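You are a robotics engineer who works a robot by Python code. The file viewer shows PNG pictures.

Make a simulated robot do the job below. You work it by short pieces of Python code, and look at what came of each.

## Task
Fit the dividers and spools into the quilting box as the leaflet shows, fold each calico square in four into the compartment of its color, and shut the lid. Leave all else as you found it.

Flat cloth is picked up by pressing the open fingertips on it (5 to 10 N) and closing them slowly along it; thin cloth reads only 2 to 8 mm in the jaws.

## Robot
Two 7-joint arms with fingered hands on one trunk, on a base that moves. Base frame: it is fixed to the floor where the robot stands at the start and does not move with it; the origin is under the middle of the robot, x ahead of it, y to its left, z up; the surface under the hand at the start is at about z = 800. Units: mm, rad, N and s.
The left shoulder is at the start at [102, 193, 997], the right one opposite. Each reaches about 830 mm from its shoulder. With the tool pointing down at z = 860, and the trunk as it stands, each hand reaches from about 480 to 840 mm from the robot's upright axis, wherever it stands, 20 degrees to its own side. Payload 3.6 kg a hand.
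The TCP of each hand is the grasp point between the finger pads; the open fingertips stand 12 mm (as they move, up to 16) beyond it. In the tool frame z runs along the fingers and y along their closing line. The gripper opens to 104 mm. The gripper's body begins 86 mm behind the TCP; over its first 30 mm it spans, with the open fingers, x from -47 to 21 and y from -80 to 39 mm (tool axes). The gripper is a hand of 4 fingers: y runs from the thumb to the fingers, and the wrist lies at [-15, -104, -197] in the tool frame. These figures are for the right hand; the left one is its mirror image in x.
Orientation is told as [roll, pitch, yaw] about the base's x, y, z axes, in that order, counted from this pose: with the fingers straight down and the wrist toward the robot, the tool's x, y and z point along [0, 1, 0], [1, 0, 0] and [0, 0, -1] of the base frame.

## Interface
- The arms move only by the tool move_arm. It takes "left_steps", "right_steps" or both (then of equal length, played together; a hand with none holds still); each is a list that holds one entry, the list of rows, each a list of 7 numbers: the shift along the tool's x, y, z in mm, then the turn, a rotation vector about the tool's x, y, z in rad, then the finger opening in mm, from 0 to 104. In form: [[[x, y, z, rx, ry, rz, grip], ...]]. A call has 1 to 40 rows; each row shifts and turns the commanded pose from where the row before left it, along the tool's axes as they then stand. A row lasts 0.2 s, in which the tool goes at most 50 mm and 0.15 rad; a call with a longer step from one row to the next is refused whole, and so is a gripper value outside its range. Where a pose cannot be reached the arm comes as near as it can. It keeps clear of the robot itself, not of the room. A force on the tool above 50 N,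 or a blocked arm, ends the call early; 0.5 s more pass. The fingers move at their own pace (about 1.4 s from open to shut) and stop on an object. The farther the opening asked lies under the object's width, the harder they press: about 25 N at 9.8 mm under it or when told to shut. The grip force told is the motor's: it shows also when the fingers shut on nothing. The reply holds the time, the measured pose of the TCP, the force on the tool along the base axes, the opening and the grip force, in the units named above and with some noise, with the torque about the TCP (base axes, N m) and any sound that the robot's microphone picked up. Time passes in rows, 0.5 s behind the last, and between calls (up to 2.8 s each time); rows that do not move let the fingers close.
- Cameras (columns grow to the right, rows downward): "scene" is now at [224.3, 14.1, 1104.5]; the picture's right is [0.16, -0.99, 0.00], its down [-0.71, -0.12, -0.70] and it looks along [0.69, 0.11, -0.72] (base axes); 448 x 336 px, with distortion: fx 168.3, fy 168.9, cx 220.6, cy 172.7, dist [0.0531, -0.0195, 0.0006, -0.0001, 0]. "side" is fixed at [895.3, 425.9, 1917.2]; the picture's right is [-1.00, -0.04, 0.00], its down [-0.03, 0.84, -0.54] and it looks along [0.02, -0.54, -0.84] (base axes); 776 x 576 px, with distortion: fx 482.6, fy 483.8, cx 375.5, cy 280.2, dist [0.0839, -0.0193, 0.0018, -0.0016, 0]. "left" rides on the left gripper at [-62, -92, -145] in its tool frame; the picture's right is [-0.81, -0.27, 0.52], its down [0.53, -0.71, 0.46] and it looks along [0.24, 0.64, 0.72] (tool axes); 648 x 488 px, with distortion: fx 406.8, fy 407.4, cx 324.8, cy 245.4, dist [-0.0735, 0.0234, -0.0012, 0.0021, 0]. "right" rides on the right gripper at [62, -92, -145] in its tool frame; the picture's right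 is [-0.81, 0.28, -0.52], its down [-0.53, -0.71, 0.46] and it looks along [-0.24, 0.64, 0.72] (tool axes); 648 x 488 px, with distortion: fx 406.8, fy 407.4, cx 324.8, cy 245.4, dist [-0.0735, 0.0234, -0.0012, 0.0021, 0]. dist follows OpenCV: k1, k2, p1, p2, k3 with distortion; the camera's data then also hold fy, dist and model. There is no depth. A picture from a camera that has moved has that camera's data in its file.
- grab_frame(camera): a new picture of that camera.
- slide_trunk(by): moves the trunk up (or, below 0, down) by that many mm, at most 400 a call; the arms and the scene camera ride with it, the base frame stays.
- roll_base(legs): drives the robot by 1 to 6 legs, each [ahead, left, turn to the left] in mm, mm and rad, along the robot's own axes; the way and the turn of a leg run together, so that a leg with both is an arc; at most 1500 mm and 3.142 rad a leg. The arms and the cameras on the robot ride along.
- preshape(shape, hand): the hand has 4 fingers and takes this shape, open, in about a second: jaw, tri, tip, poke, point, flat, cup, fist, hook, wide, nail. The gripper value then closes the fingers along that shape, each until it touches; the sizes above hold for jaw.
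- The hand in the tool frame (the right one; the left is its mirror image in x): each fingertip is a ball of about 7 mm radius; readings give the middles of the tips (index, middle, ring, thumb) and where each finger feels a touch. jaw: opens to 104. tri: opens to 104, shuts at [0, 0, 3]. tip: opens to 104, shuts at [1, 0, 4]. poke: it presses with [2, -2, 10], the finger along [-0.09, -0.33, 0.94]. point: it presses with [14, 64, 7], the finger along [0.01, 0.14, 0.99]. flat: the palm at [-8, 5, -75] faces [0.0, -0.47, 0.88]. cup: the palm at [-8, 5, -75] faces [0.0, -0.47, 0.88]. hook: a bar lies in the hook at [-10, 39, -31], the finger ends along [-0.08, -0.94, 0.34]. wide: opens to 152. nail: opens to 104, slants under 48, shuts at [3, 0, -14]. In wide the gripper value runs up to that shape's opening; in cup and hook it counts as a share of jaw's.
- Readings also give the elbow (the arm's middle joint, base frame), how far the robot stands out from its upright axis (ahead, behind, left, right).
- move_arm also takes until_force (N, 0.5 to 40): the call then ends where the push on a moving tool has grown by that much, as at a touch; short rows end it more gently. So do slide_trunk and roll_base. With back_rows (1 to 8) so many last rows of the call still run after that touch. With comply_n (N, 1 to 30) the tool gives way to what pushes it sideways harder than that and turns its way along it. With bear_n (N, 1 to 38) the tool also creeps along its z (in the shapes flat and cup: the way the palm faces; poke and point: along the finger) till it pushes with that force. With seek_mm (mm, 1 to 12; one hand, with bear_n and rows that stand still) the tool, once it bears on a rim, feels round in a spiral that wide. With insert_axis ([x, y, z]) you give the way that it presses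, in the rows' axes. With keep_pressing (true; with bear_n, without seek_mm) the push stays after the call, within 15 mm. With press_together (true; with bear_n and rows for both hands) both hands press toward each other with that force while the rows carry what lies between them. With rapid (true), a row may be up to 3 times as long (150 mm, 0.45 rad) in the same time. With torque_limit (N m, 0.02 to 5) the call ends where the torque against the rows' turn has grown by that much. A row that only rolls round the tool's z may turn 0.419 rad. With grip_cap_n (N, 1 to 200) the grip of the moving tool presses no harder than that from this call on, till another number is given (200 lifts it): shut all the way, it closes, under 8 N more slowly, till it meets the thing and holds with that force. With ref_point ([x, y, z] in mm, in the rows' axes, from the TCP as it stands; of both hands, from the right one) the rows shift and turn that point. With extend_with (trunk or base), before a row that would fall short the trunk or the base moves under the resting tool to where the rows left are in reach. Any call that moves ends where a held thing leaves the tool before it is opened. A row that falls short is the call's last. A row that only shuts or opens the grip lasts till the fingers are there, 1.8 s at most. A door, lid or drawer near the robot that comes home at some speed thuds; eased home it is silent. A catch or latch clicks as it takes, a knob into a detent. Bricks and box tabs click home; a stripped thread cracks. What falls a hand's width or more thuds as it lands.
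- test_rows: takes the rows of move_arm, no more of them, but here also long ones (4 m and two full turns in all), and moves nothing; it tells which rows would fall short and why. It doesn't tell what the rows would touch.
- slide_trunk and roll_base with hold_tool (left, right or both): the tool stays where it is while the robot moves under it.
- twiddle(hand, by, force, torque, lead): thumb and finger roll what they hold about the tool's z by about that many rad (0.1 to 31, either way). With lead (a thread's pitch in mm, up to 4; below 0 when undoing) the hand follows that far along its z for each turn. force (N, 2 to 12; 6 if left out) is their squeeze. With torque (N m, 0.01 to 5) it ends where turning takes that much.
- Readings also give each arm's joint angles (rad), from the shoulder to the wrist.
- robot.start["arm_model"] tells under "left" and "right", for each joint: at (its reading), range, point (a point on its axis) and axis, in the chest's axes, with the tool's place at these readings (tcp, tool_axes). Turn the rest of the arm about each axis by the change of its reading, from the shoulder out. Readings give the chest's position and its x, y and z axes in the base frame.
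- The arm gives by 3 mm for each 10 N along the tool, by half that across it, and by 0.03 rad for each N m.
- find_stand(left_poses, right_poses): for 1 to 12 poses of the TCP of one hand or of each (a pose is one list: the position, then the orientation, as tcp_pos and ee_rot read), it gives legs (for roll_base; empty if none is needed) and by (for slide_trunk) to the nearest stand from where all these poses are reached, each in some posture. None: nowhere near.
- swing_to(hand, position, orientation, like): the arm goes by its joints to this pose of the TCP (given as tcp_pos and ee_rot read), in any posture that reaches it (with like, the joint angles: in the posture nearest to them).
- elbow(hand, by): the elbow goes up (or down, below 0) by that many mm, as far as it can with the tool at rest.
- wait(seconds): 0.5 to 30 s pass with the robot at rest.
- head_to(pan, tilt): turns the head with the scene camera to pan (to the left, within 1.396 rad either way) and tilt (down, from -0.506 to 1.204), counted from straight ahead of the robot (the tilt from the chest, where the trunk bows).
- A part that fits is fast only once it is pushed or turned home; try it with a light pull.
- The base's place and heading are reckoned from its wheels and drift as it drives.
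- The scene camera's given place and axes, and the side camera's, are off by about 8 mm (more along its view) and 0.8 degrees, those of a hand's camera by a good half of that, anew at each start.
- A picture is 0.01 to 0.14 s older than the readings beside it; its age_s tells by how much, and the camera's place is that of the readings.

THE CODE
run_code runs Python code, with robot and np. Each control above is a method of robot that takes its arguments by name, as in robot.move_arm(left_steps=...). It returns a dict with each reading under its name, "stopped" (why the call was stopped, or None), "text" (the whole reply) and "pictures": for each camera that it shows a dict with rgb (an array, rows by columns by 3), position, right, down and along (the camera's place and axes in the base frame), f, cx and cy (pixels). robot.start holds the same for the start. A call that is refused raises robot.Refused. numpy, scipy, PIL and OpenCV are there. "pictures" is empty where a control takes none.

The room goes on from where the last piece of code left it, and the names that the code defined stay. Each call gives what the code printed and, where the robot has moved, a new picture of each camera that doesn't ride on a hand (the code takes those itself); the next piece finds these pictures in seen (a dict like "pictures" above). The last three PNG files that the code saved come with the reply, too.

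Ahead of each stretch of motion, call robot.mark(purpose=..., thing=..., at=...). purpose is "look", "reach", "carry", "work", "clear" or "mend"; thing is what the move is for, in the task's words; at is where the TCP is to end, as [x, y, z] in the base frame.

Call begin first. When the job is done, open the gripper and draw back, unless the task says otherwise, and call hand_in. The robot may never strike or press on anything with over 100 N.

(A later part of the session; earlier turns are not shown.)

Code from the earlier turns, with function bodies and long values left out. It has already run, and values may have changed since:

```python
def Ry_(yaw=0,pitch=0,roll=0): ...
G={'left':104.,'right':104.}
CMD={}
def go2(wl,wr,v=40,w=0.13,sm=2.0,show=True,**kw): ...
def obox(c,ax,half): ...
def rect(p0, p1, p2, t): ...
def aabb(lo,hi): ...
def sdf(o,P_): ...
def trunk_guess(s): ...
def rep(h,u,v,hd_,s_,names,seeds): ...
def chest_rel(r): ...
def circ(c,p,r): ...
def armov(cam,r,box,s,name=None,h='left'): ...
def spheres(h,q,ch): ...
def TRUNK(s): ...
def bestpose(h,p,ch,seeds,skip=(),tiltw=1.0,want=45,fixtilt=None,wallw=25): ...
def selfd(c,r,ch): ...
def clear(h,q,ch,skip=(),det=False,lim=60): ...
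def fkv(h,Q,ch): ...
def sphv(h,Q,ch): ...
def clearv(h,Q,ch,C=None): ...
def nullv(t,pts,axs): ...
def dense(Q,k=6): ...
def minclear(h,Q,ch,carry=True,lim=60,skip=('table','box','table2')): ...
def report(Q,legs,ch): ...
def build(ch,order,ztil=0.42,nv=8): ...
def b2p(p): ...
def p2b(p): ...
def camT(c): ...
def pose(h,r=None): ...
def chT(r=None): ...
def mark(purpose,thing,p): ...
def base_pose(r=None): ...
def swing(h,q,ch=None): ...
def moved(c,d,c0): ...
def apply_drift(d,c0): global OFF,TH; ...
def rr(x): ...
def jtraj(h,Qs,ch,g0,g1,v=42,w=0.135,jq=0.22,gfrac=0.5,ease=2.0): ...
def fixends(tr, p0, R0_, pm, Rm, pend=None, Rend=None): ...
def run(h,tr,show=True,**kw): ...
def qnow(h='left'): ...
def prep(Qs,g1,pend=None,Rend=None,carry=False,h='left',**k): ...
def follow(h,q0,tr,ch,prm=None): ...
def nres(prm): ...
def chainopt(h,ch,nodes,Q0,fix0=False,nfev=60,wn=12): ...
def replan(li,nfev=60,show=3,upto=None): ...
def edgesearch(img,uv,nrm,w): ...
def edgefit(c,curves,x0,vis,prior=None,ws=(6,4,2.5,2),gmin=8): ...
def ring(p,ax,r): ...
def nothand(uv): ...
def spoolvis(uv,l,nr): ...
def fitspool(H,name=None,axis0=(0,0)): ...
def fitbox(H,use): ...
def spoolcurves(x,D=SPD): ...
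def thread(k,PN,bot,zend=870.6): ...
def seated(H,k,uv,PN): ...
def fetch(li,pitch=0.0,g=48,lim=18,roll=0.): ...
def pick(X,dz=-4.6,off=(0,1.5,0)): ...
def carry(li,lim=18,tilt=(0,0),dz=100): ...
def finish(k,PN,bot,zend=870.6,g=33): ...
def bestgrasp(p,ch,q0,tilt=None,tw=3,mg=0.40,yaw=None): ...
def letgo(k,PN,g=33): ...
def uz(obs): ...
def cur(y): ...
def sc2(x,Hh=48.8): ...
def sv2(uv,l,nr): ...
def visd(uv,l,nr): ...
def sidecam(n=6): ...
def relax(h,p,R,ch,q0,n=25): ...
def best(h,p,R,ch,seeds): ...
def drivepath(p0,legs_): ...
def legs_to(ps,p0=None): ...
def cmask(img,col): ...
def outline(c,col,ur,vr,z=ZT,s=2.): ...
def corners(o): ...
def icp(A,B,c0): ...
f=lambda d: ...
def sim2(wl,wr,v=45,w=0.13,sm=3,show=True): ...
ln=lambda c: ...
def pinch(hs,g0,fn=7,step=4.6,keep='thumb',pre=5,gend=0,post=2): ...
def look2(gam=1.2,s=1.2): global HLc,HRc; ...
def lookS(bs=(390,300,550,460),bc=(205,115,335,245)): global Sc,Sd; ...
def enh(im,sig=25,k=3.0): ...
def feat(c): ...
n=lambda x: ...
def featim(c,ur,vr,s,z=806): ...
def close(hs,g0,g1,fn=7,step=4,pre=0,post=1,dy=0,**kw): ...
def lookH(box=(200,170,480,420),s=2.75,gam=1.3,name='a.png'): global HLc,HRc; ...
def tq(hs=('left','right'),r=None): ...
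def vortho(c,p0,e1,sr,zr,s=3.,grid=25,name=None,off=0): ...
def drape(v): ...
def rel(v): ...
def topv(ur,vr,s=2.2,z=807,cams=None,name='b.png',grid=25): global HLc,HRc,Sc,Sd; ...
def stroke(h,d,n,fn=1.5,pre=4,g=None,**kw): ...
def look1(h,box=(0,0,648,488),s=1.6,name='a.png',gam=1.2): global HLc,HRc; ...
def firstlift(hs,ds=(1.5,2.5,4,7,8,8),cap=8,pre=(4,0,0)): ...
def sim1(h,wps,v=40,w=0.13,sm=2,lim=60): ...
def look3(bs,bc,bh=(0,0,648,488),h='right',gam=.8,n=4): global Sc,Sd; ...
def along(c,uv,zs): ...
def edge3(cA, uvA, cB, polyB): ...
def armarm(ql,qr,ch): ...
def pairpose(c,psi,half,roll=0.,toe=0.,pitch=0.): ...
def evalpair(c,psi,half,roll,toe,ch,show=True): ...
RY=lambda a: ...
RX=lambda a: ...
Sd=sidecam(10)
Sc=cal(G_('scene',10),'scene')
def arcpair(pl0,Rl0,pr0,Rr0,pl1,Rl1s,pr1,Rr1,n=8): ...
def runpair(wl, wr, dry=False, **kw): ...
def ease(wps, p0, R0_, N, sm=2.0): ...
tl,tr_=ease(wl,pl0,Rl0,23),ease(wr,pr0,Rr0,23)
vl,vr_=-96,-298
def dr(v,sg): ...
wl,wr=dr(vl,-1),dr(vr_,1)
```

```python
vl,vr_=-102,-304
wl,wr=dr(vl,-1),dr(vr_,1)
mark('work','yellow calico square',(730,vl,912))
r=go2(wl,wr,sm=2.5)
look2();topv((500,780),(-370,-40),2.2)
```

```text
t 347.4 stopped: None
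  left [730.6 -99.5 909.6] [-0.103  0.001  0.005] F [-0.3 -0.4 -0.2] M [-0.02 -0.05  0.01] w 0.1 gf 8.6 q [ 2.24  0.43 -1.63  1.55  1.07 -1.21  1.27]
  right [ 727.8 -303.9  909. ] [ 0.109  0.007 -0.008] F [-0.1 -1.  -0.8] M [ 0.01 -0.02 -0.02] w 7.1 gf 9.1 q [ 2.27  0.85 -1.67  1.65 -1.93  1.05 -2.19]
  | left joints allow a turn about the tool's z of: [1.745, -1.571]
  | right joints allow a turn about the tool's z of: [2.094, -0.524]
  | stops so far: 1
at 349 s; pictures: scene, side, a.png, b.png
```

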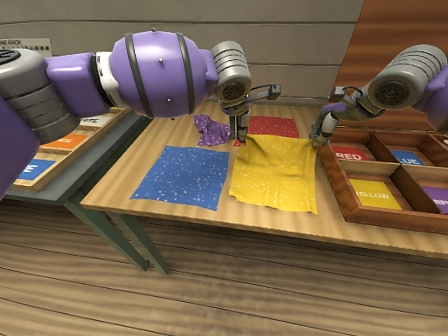

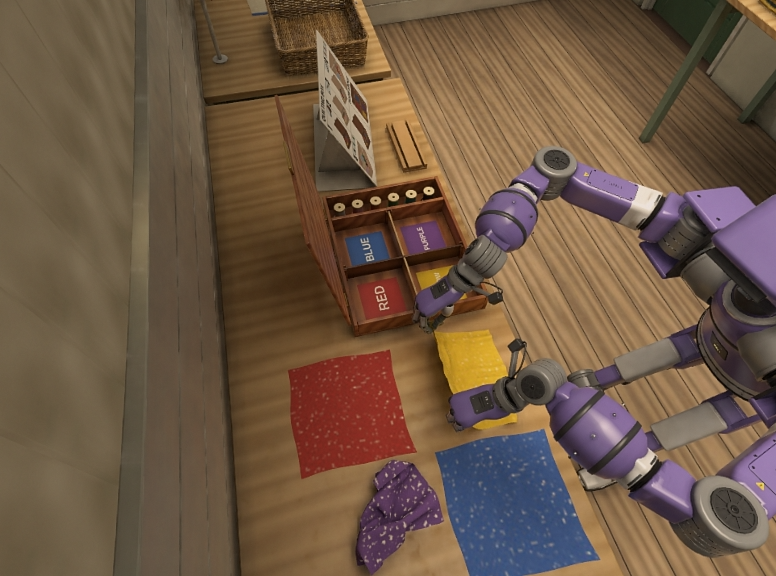

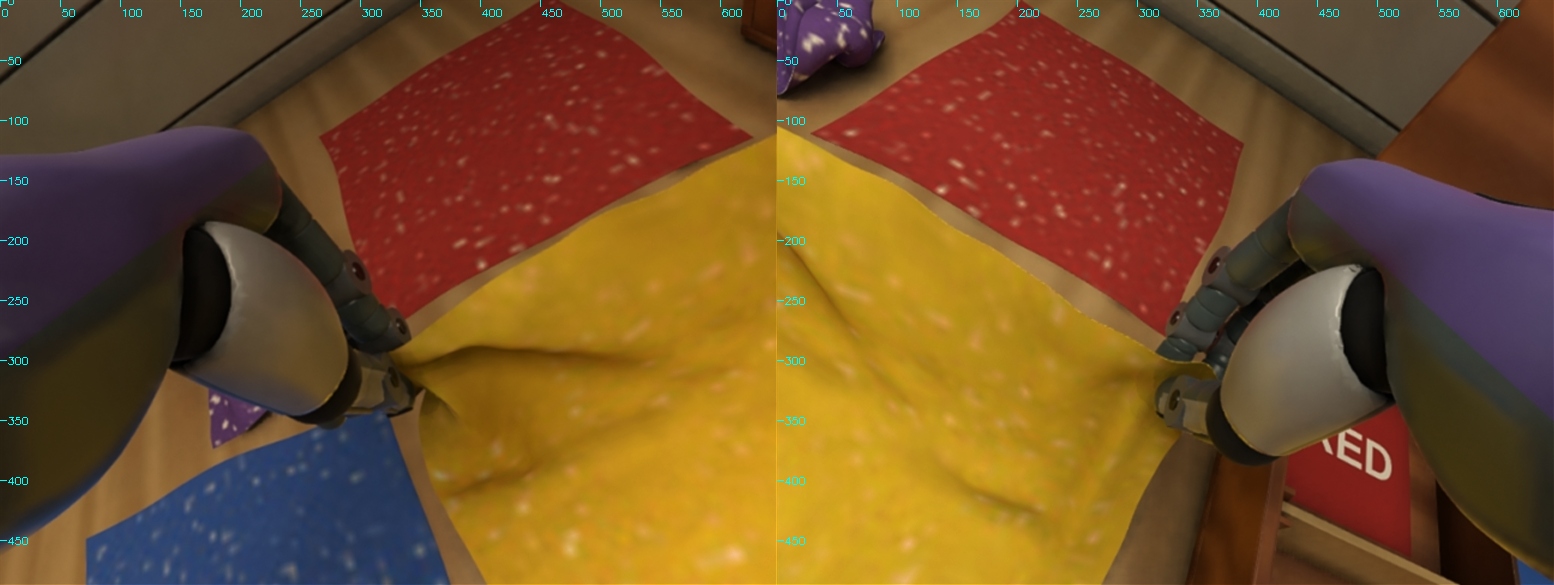

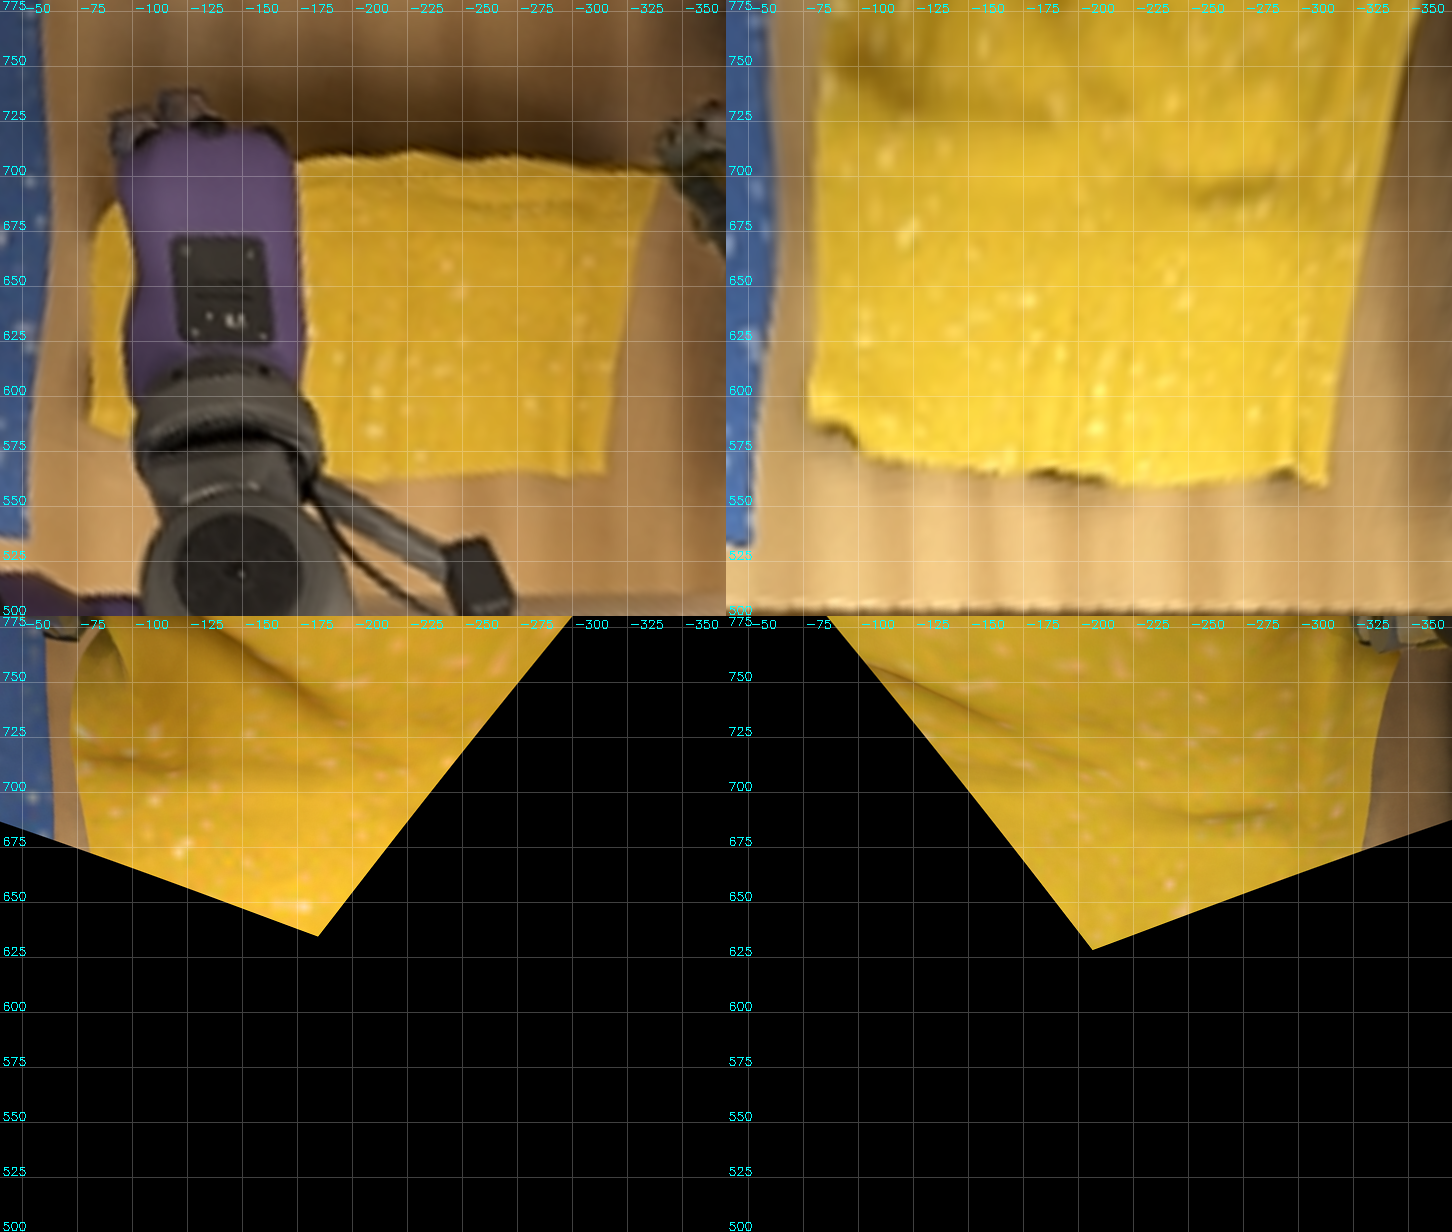

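```python
look2();lookS((400,150,640,340),(170,110,370,260))
print(pose('left')[0],pose('right')[0],G,CMD.keys())
```

```text
[730.588 -99.484 909.6  ] [ 727.822 -303.908  909.   ] {'left': 0.0, 'right': 0.0} dict_keys(['left', 'right'])
at 353 s; pictures: a.png, b.png
```

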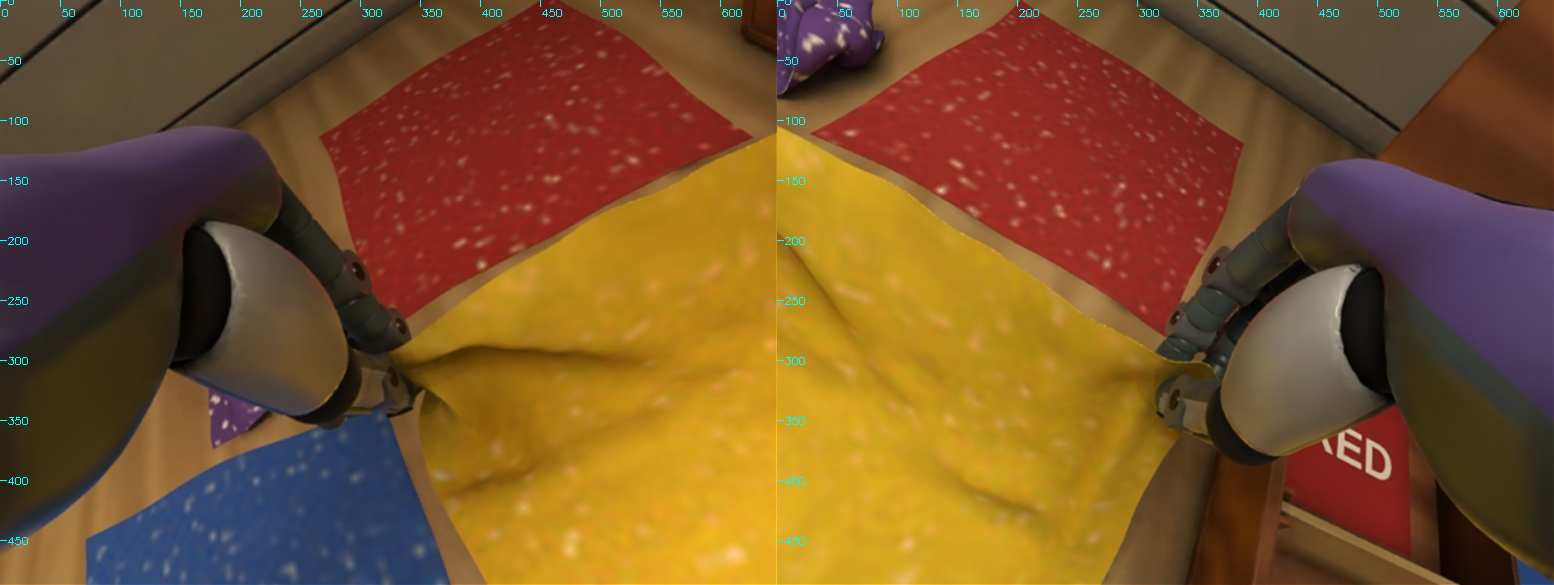

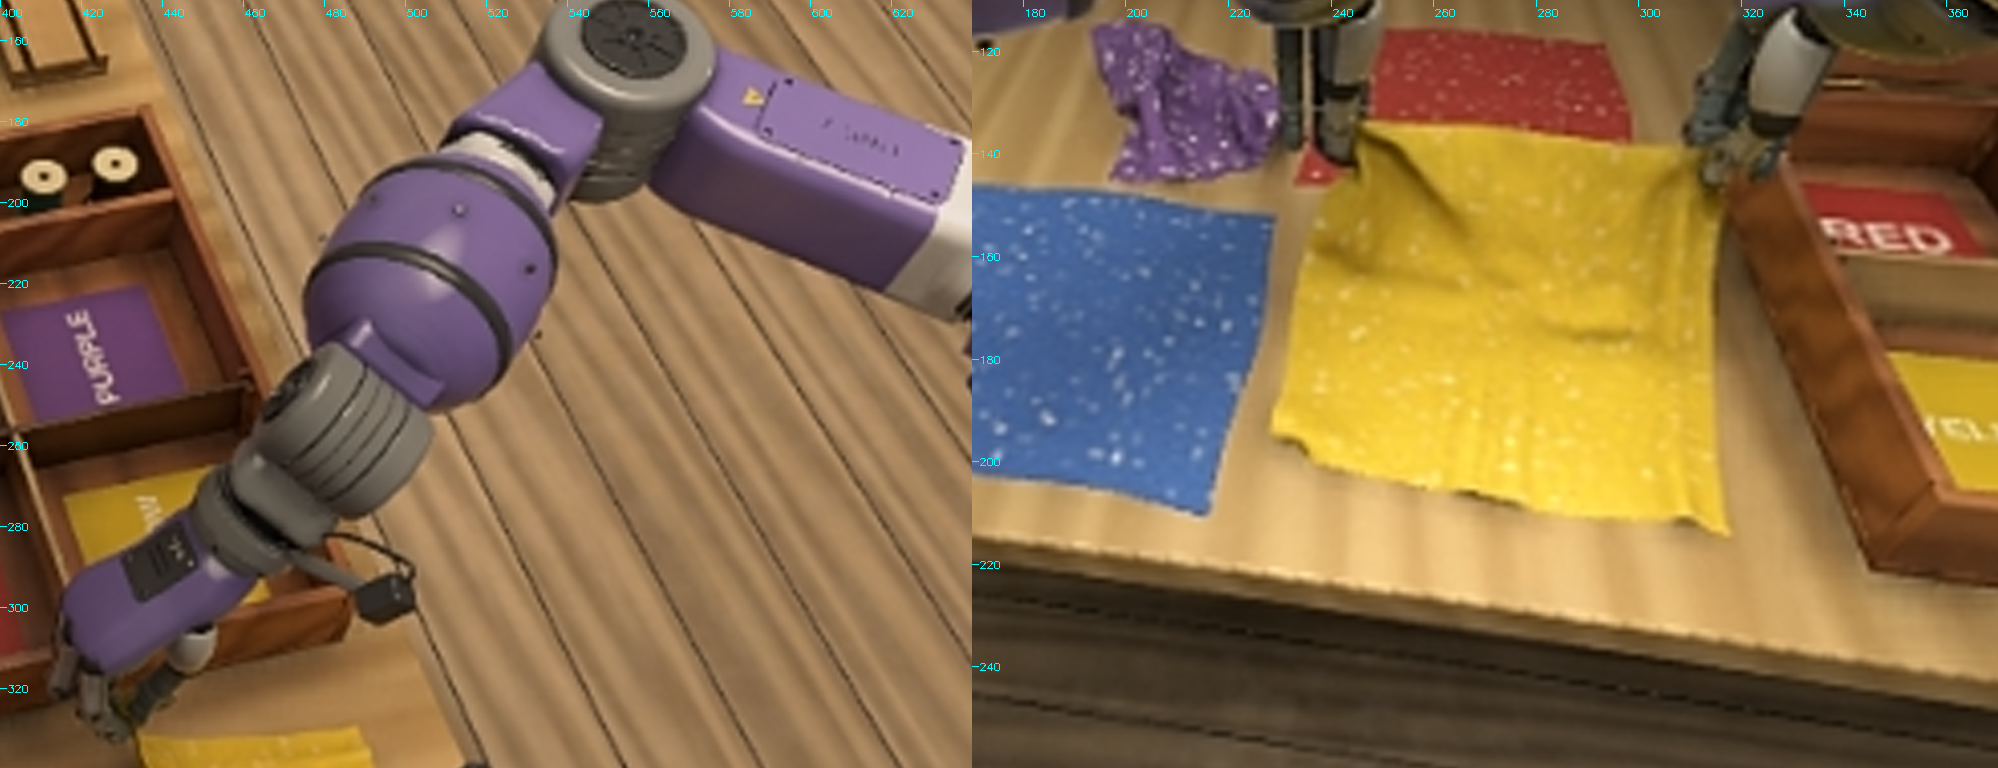

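```python
def arcw(v0,v1,u1,roll,uc=690,z1=821):
    out=[]
    for (u,z,pt,f) in [(690,906,-0.05,.2),(650,893,-0.12,.45),(615,868,-0.2,.7),(u1+10,842,-0.27,.9),(u1,z1,-0.3,1)]:
        out.append(((u,v0+(v1-v0)*f,z),Ry_(0,pt,roll),0,22 if z>850 else 12))
    return out
wl=arcw(-99.5,-99,588,-0.1);wr=arcw(-303.9,-301,579,0.1)
o=sim2(wl,wr,v=25,sm=2)
```

```text
left 13 rows {'table': (37, 12, 6), 'marg': 0.25} err 0.0 [ 2.04  0.55 -1.87  2.26  0.32 -1.53  1.92]
right 13 rows {'table': (37, 12, 6), 'box': (23, 12, 1), 'marg': 0.0} err 0.4 [ 0.94  1.05 -0.66  2.41 -2.86  1.21 -2.01]
arm-arm 52 ['every row is in reach', 'left fingertips at the last pose, as now bent (base frame): [[585.0, 48.0, 817.0], [580.0, 65.0, 815.0], [572.0, 81.0, 815.0], [576.0, 55.0, 815.0]]', 'right fingertips at the last pose, as now bent (base frame): [[632.0, -134.0, 821.0], [637.0, -151.0, 820.0], [639.0, -168.0, 819.0], [622.0, -144.0, 818.0]]']
at 356 s; pictures: scene, side
```

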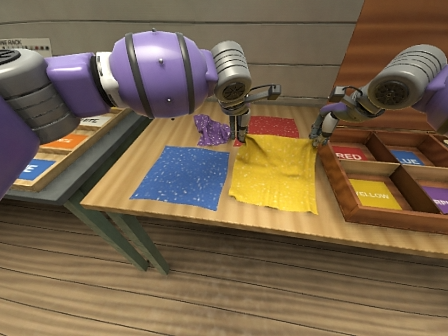

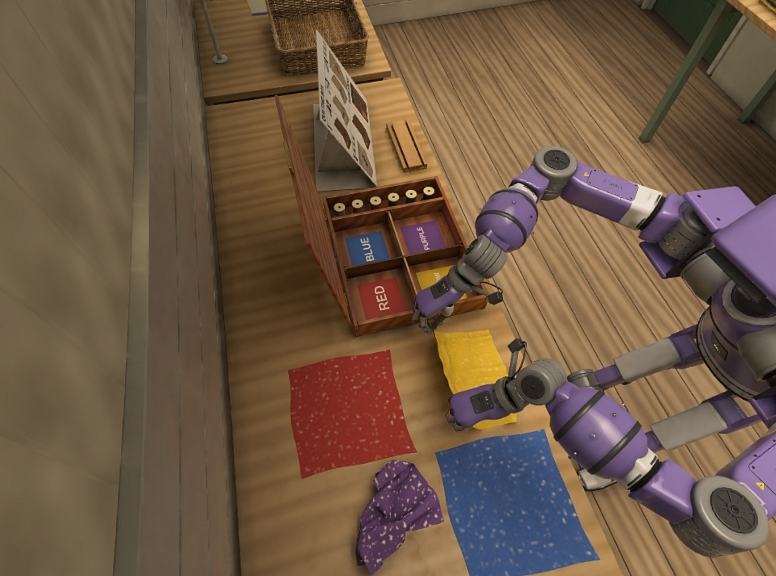

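```python
def arcw(v0,v1,u1,roll,z1=822,pm=-0.22):
    out=[]
    for (u,z,f) in [(690,906,.2),(650,893,.45),(615,868,.7),(u1+12,843,.9),(u1,z1,1)]:
        out.append(((u,v0+(v1-v0)*f,z),Ry_(0,pm*f,roll),0,22 if z>850 else 12))
    return out
wl=arcw(-99.5,-99,588,-0.1);wr=arcw(-303.9,-301,580,0.1)
o=sim2(wl,wr,v=25,sm=2)
mark('work','yellow calico square',(580,-301,822))
r=go2(wl,wr,v=25,sm=2)
look2();lookS((400,300,560,460),(205,130,345,240))
```

```text
left 13 rows {'table': (42, 12, 6), 'marg': 0.28} err 0.0 [ 2.06  0.56 -1.83  2.23  0.44 -1.48  1.88]
right 13 rows {'table': (42, 12, 6), 'box': (23, 12, 1), 'marg': 0.1} err 0.0 [ 1.97  1.2  -1.76  2.38 -2.76  1.09 -1.59]
arm-arm 52 ['every row is in reach', 'left fingertips at the last pose, as now bent (base frame): [[585.0, 48.0, 817.0], [580.0, 65.0, 816.0], [572.0, 81.0, 816.0], [575.0, 55.0, 816.0]]', 'right fingertips at the last pose, as now bent (base frame): [[633.0, -134.0, 821.0], [638.0, -151.0, 820.0], [640.0, -168.0, 820.0], [622.0, -144.0, 820.0]]']
t 362.1 stopped: None
  left [587.8 -97.6 821.3] [-0.095 -0.215  0.006] F [ 1.  -0.6 -0.2] M [0.02 0.03 0.04] w 0.1 gf 9.4 q [ 2.08  0.55 -1.85  2.23  0.45 -1.48  1.89]
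  right [ 578.8 -301.2  821.4] [ 0.106 -0.209 -0.009] F [ 0.3 -0.5  0. ] M [ 0.01  0.01 -0.04] w 7.1 gf 9.3 q [ 2.02  1.19 -1.81  2.38 -2.76  1.09 -1.57]
  | left joints allow a turn about the tool's z of: [1.396, -1.396]
  | right joints allow a turn about the tool's z of: [5.236, -0.698]
  | stops so far: 1
at 362 s; pictures: scene, side, a.png, b.png
```

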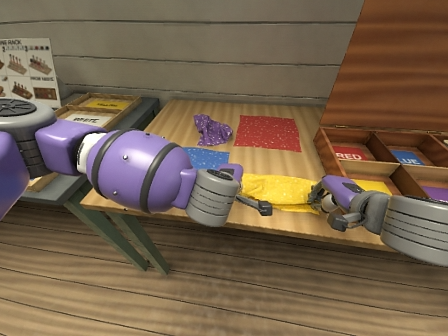

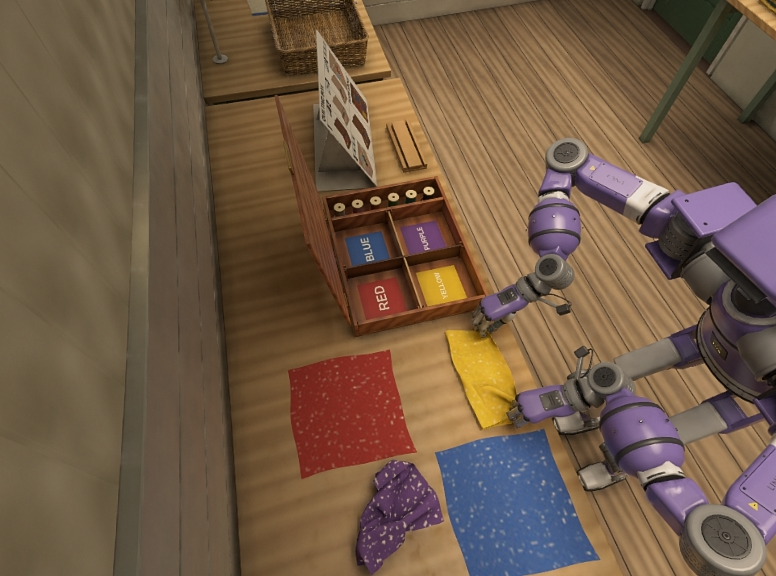

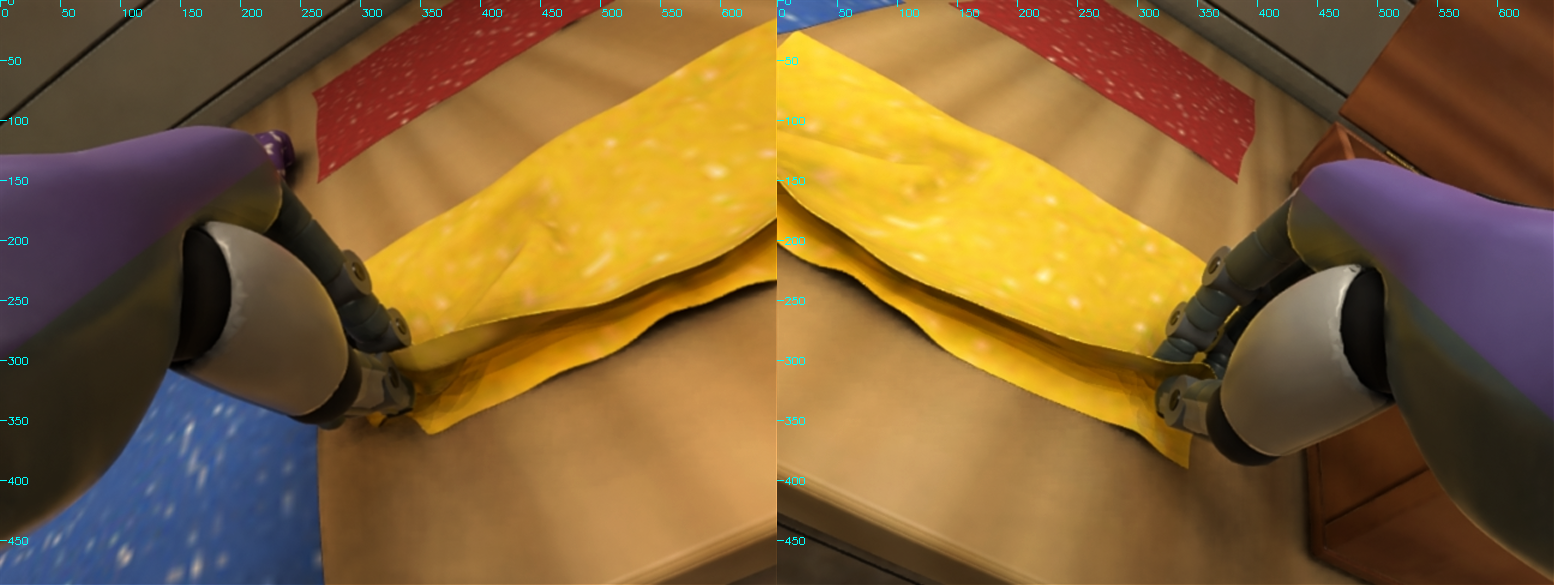

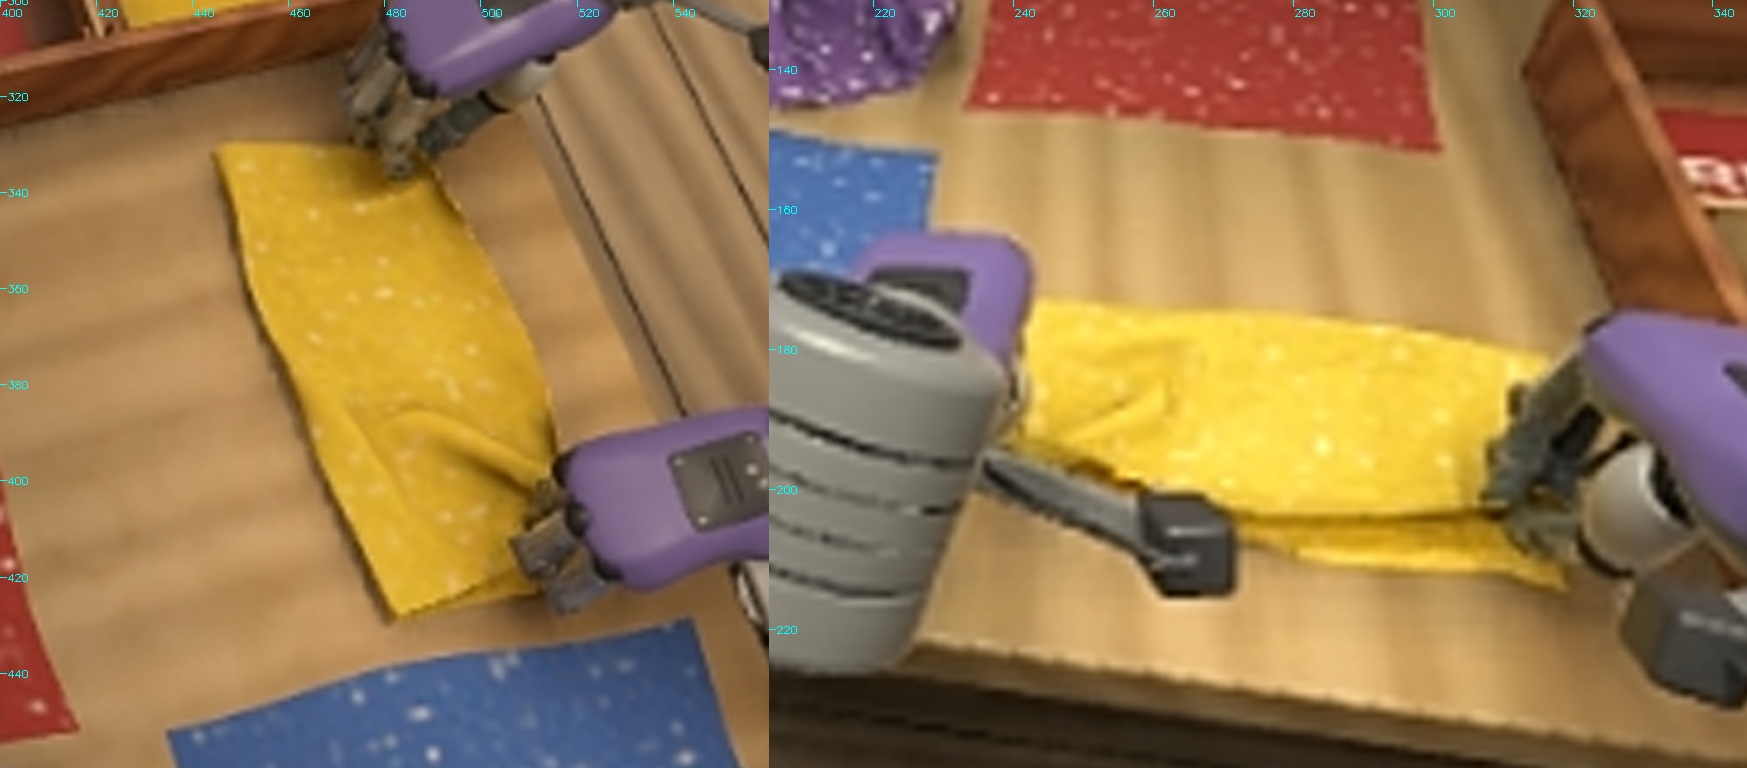

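```python
topv((530,730),(-345,-45),s=2.6)
for c in (Sd,Sc):
    o=outline(c,'yellow',(520,740),(-350,-40));print(corners(o))
```

```text
{'FL': array([666.5, -83. ]), 'FR': array([ 672., -334.]), 'NL': array([605.5, -85. ]), 'NR': array([ 569., -313.])}
{'FL': array([ 686. , -122.5]), 'FR': array([ 683.5, -337.5]), 'NL': array([ 596. , -108.5]), 'NR': array([ 563.5, -316.5])}
at 362 s; pictures: b.png
```

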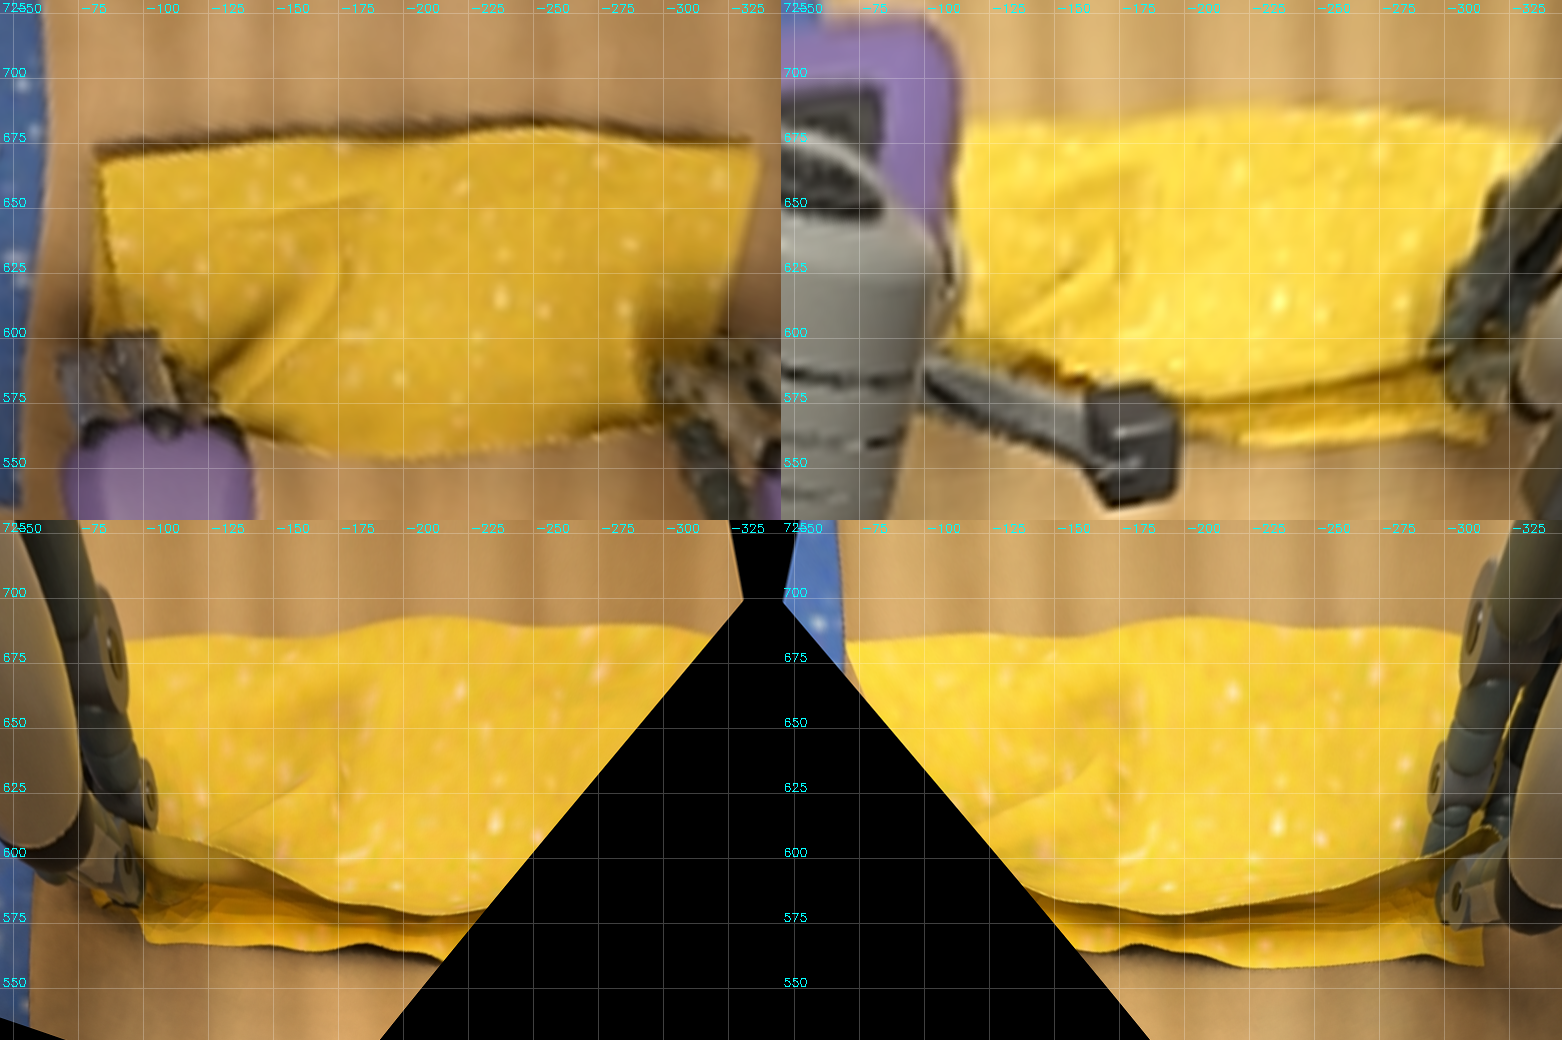

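```python
Rf2=Ry_(-1.60,0)
wl=[((586,-98,822),None,14,1.0),((574,-98,823),None,30,4),((566,-98,828),None,34,6),((568,-96,868),Ry_(0,-0.1,-0.05),34,16),((600,-20,900),Ry_(0,0),32,40),((663,168,885),Ry_(0,0),30,26)]
wr=[((578,-301,822),None,14,1.0),((566,-301,823),None,30,4),((558,-301,828),None,34,6),((560,-300,868),Ry_(0,-0.1,0.05),34,16),((575,-290,890),Ry_(-0.3,0),40,40),((648,-204,865),Rf2,58,26)]
o=sim2(wl,wr,v=40,sm=2)
```

```text
left 24 rows {'table': (42, 1, 6), 'marg': 0.21} err 0.0 [ 2.27  1.18 -1.72  1.91  1.11 -1.06  0.88]
right 24 rows {'table': (42, 1, 6), 'box': (23, 0, 1), 'marg': 0.05} err 0.2 [ 2.49  0.09 -2.18  1.35 -1.37  1.7  -0.47]
arm-arm 26 ['every row is in reach', 'left fingertips at the last pose, as now bent (base frame): [[580.0, 325.0, 879.0], [575.0, 342.0, 879.0], [567.0, 358.0, 882.0], [570.0, 332.0, 880.0]]', 'right fingertips at the last pose, as now bent (base frame): [[673.0, -38.0, 861.0], [656.0, -42.0, 862.0], [639.0, -44.0, 865.0], [664.0, -27.0, 863.0]]']
at 362 s; pictures: scene, side
```

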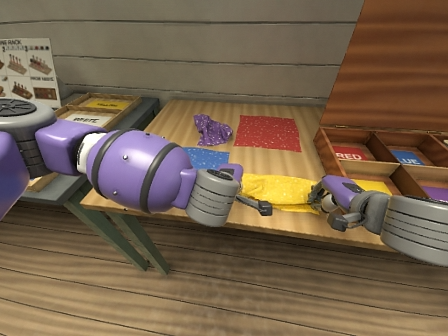

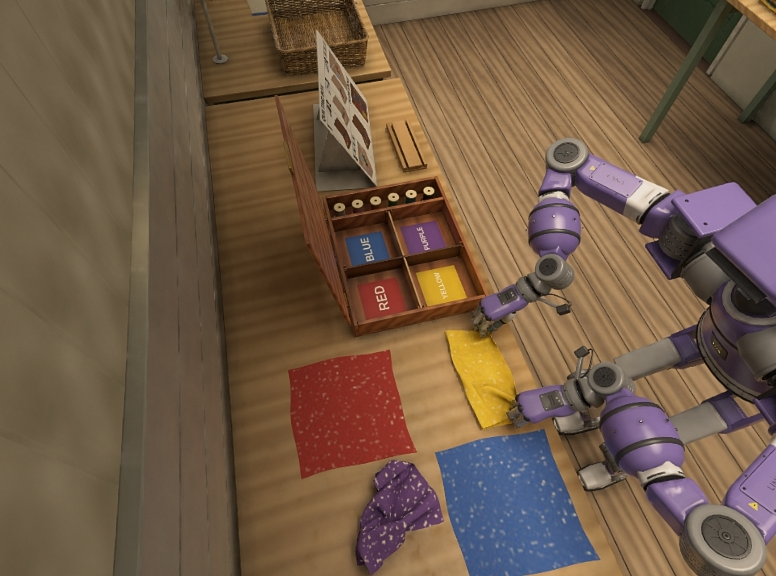

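```python
mark('clear','yellow calico square',(562,-300,868))
r=go2(wl[:4],wr[:4],v=40,sm=2)
topv((530,730),(-345,-45),s=2.6);look2()
```

```text
t 365.6 stopped: None
  left [568.6 -95.2 867.1] [-0.051 -0.1    0.009] F [ 0.7 -0.2  0.1] M [ 0.02 -0.01  0.04] w 33.3 gf 0.0 q [ 2.18  0.55 -1.73  2.26  0.75 -1.55  1.8 ]
  right [ 558.  -298.8  866.4] [ 0.05  -0.1   -0.004] F [-0.6 -0.2  0. ] M [-0.01 -0.01 -0.01] w 32.2 gf 0.1 q [ 2.17  1.19 -1.73  2.44 -2.4   1.24 -1.72]
  | left joints allow a turn about the tool's z of: [1.222, -1.396]
  | right joints allow a turn about the tool's z of: [5.236, -0.698]
  | stops so far: 1
at 366 s; pictures: scene, side, b.png, a.png
```

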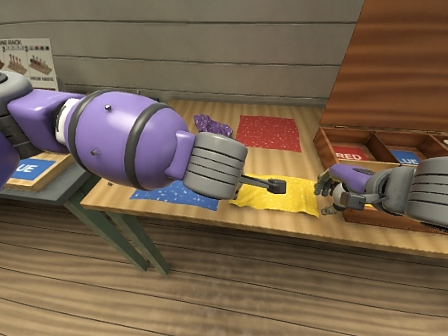

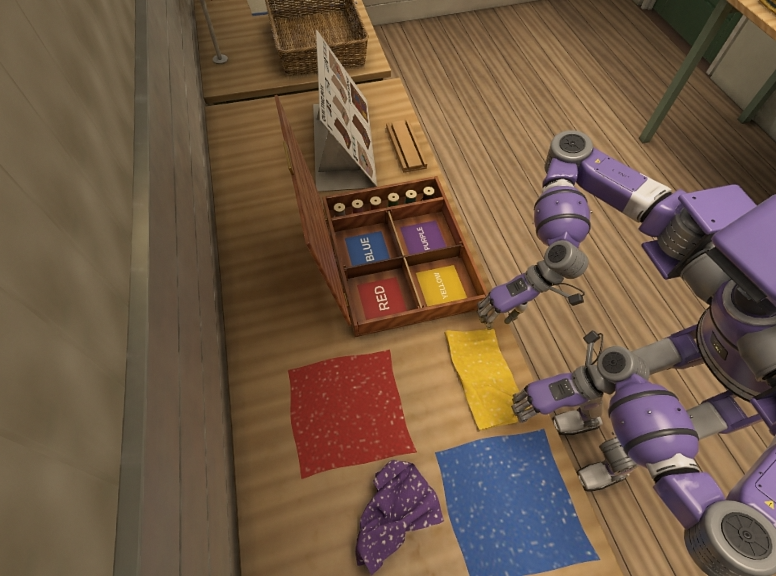

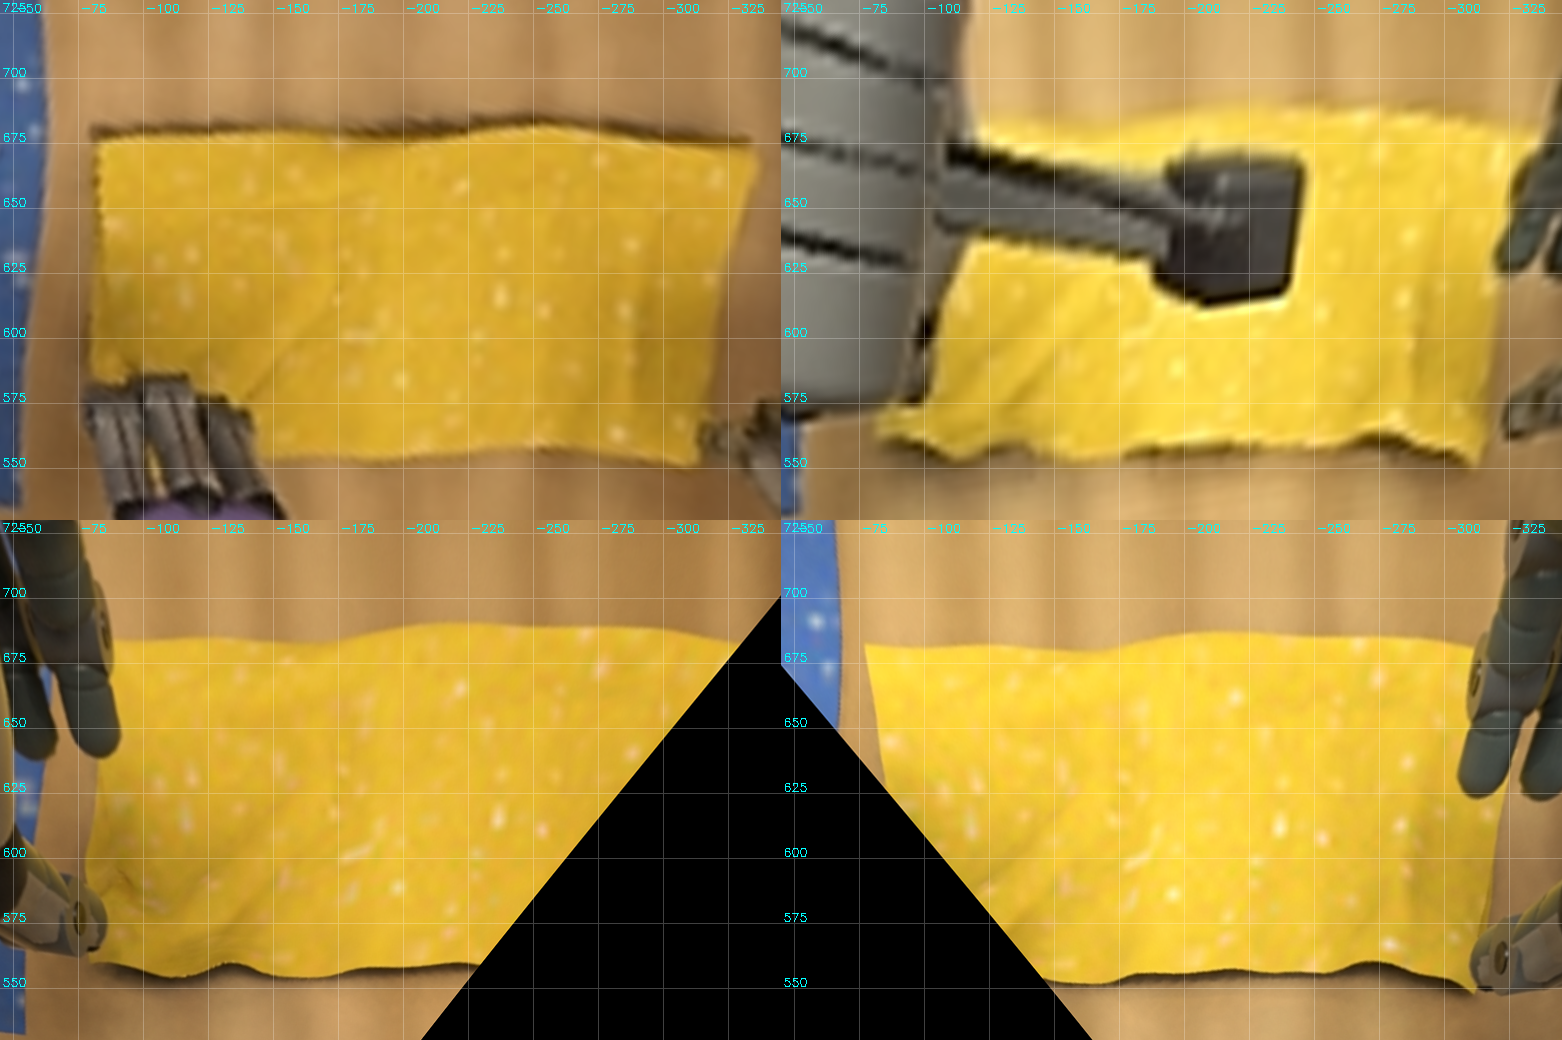

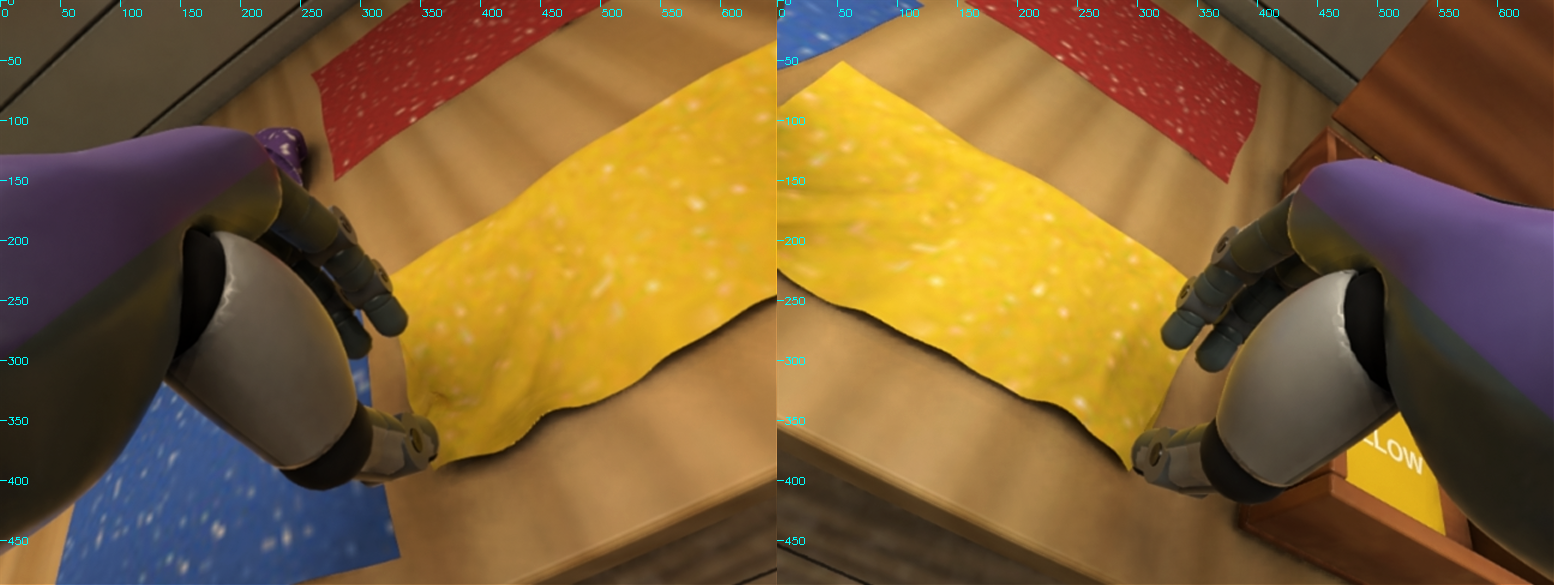

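```python
Rf2=Ry_(-1.64,0)
wl=[((600,-20,900),Ry_(0,0),32,45),((663,168,885),Ry_(0,0),30,22)]
wr=[((575,-290,885),Ry_(-0.35,0),40,40),((646,-208,862),Ry_(-1.5,0),60,26),((650,-203,840),Rf2,60,16),((650,-203,826),Rf2,60,8)]
o=sim2(wl,wr,v=40,sm=2)
```

```text
left 17 rows {'marg': 0.25} err 0.0 [ 2.26  1.18 -1.71  1.91  1.11 -1.06  0.88]
right 17 rows {'table': (47, 16, 1), 'box': (53, 0, 1), 'marg': 0.09} err 0.1 [ 2.41  0.06 -2.21  1.29 -1.39  1.66 -0.43]
arm-arm 40 ['every row is in reach', 'left fingertips at the last pose, as now bent (base frame): [[600.0, 332.0, 879.0], [595.0, 348.0, 879.0], [591.0, 365.0, 883.0], [552.0, 324.0, 880.0]]', 'right fingertips at the last pose, as now bent (base frame): [[677.0, -52.0, 821.0], [661.0, -56.0, 822.0], [644.0, -59.0, 826.0], [662.0, -5.0, 823.0]]']
at 366 s; pictures: scene, side
```

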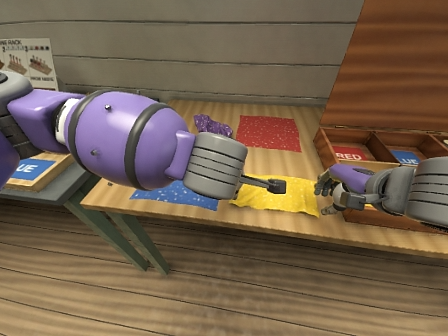

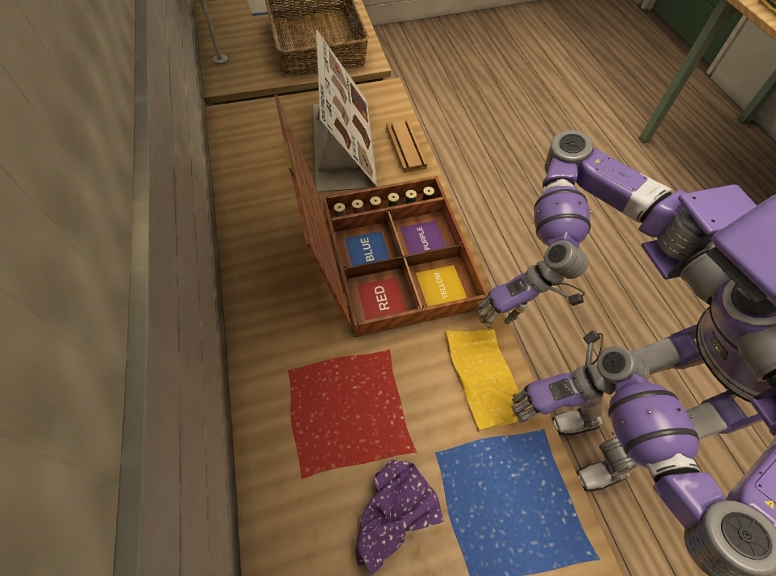

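```python
mark('reach','yellow calico square',(650,-203,826))
r=go2(wl,wr,v=40,sm=2)
print(r['right_fingertips'])
look3((400,300,560,460),(205,130,345,240),h='right',gam=1.1)
```

```text
t 369.5 stopped: None
  left [661.5 170.1 882.8] [-0.005  0.003  0.005] F [-0.2  0.2  0.1] M [0.02 0.01 0.  ] w 31.1 gf 0.0 q [ 2.25  1.18 -1.71  1.91  1.11 -1.06  0.88]
  right [ 648.  -202.1  825. ] [ 0.     0.005 -1.643] F [-0.7 -0.2 -0.4] M [0.02 0.02 0.  ] w 59.0 gf 0.0 q [ 2.29  0.13 -2.01  1.29 -1.56  1.8  -0.41]
  | left joints allow a turn about the tool's z of: [3.142, -2.618]
  | right joints allow a turn about the tool's z of: [3.665, -2.269]
  | stops so far: 1
[[6.1, 36.9, 3.7], [-11.2, 37.1, 4.2], [-27.8, 36.5, -0.5], [0.4, -37.7, 3.4]]
at 369 s; pictures: scene, side, b.png, a.png
```

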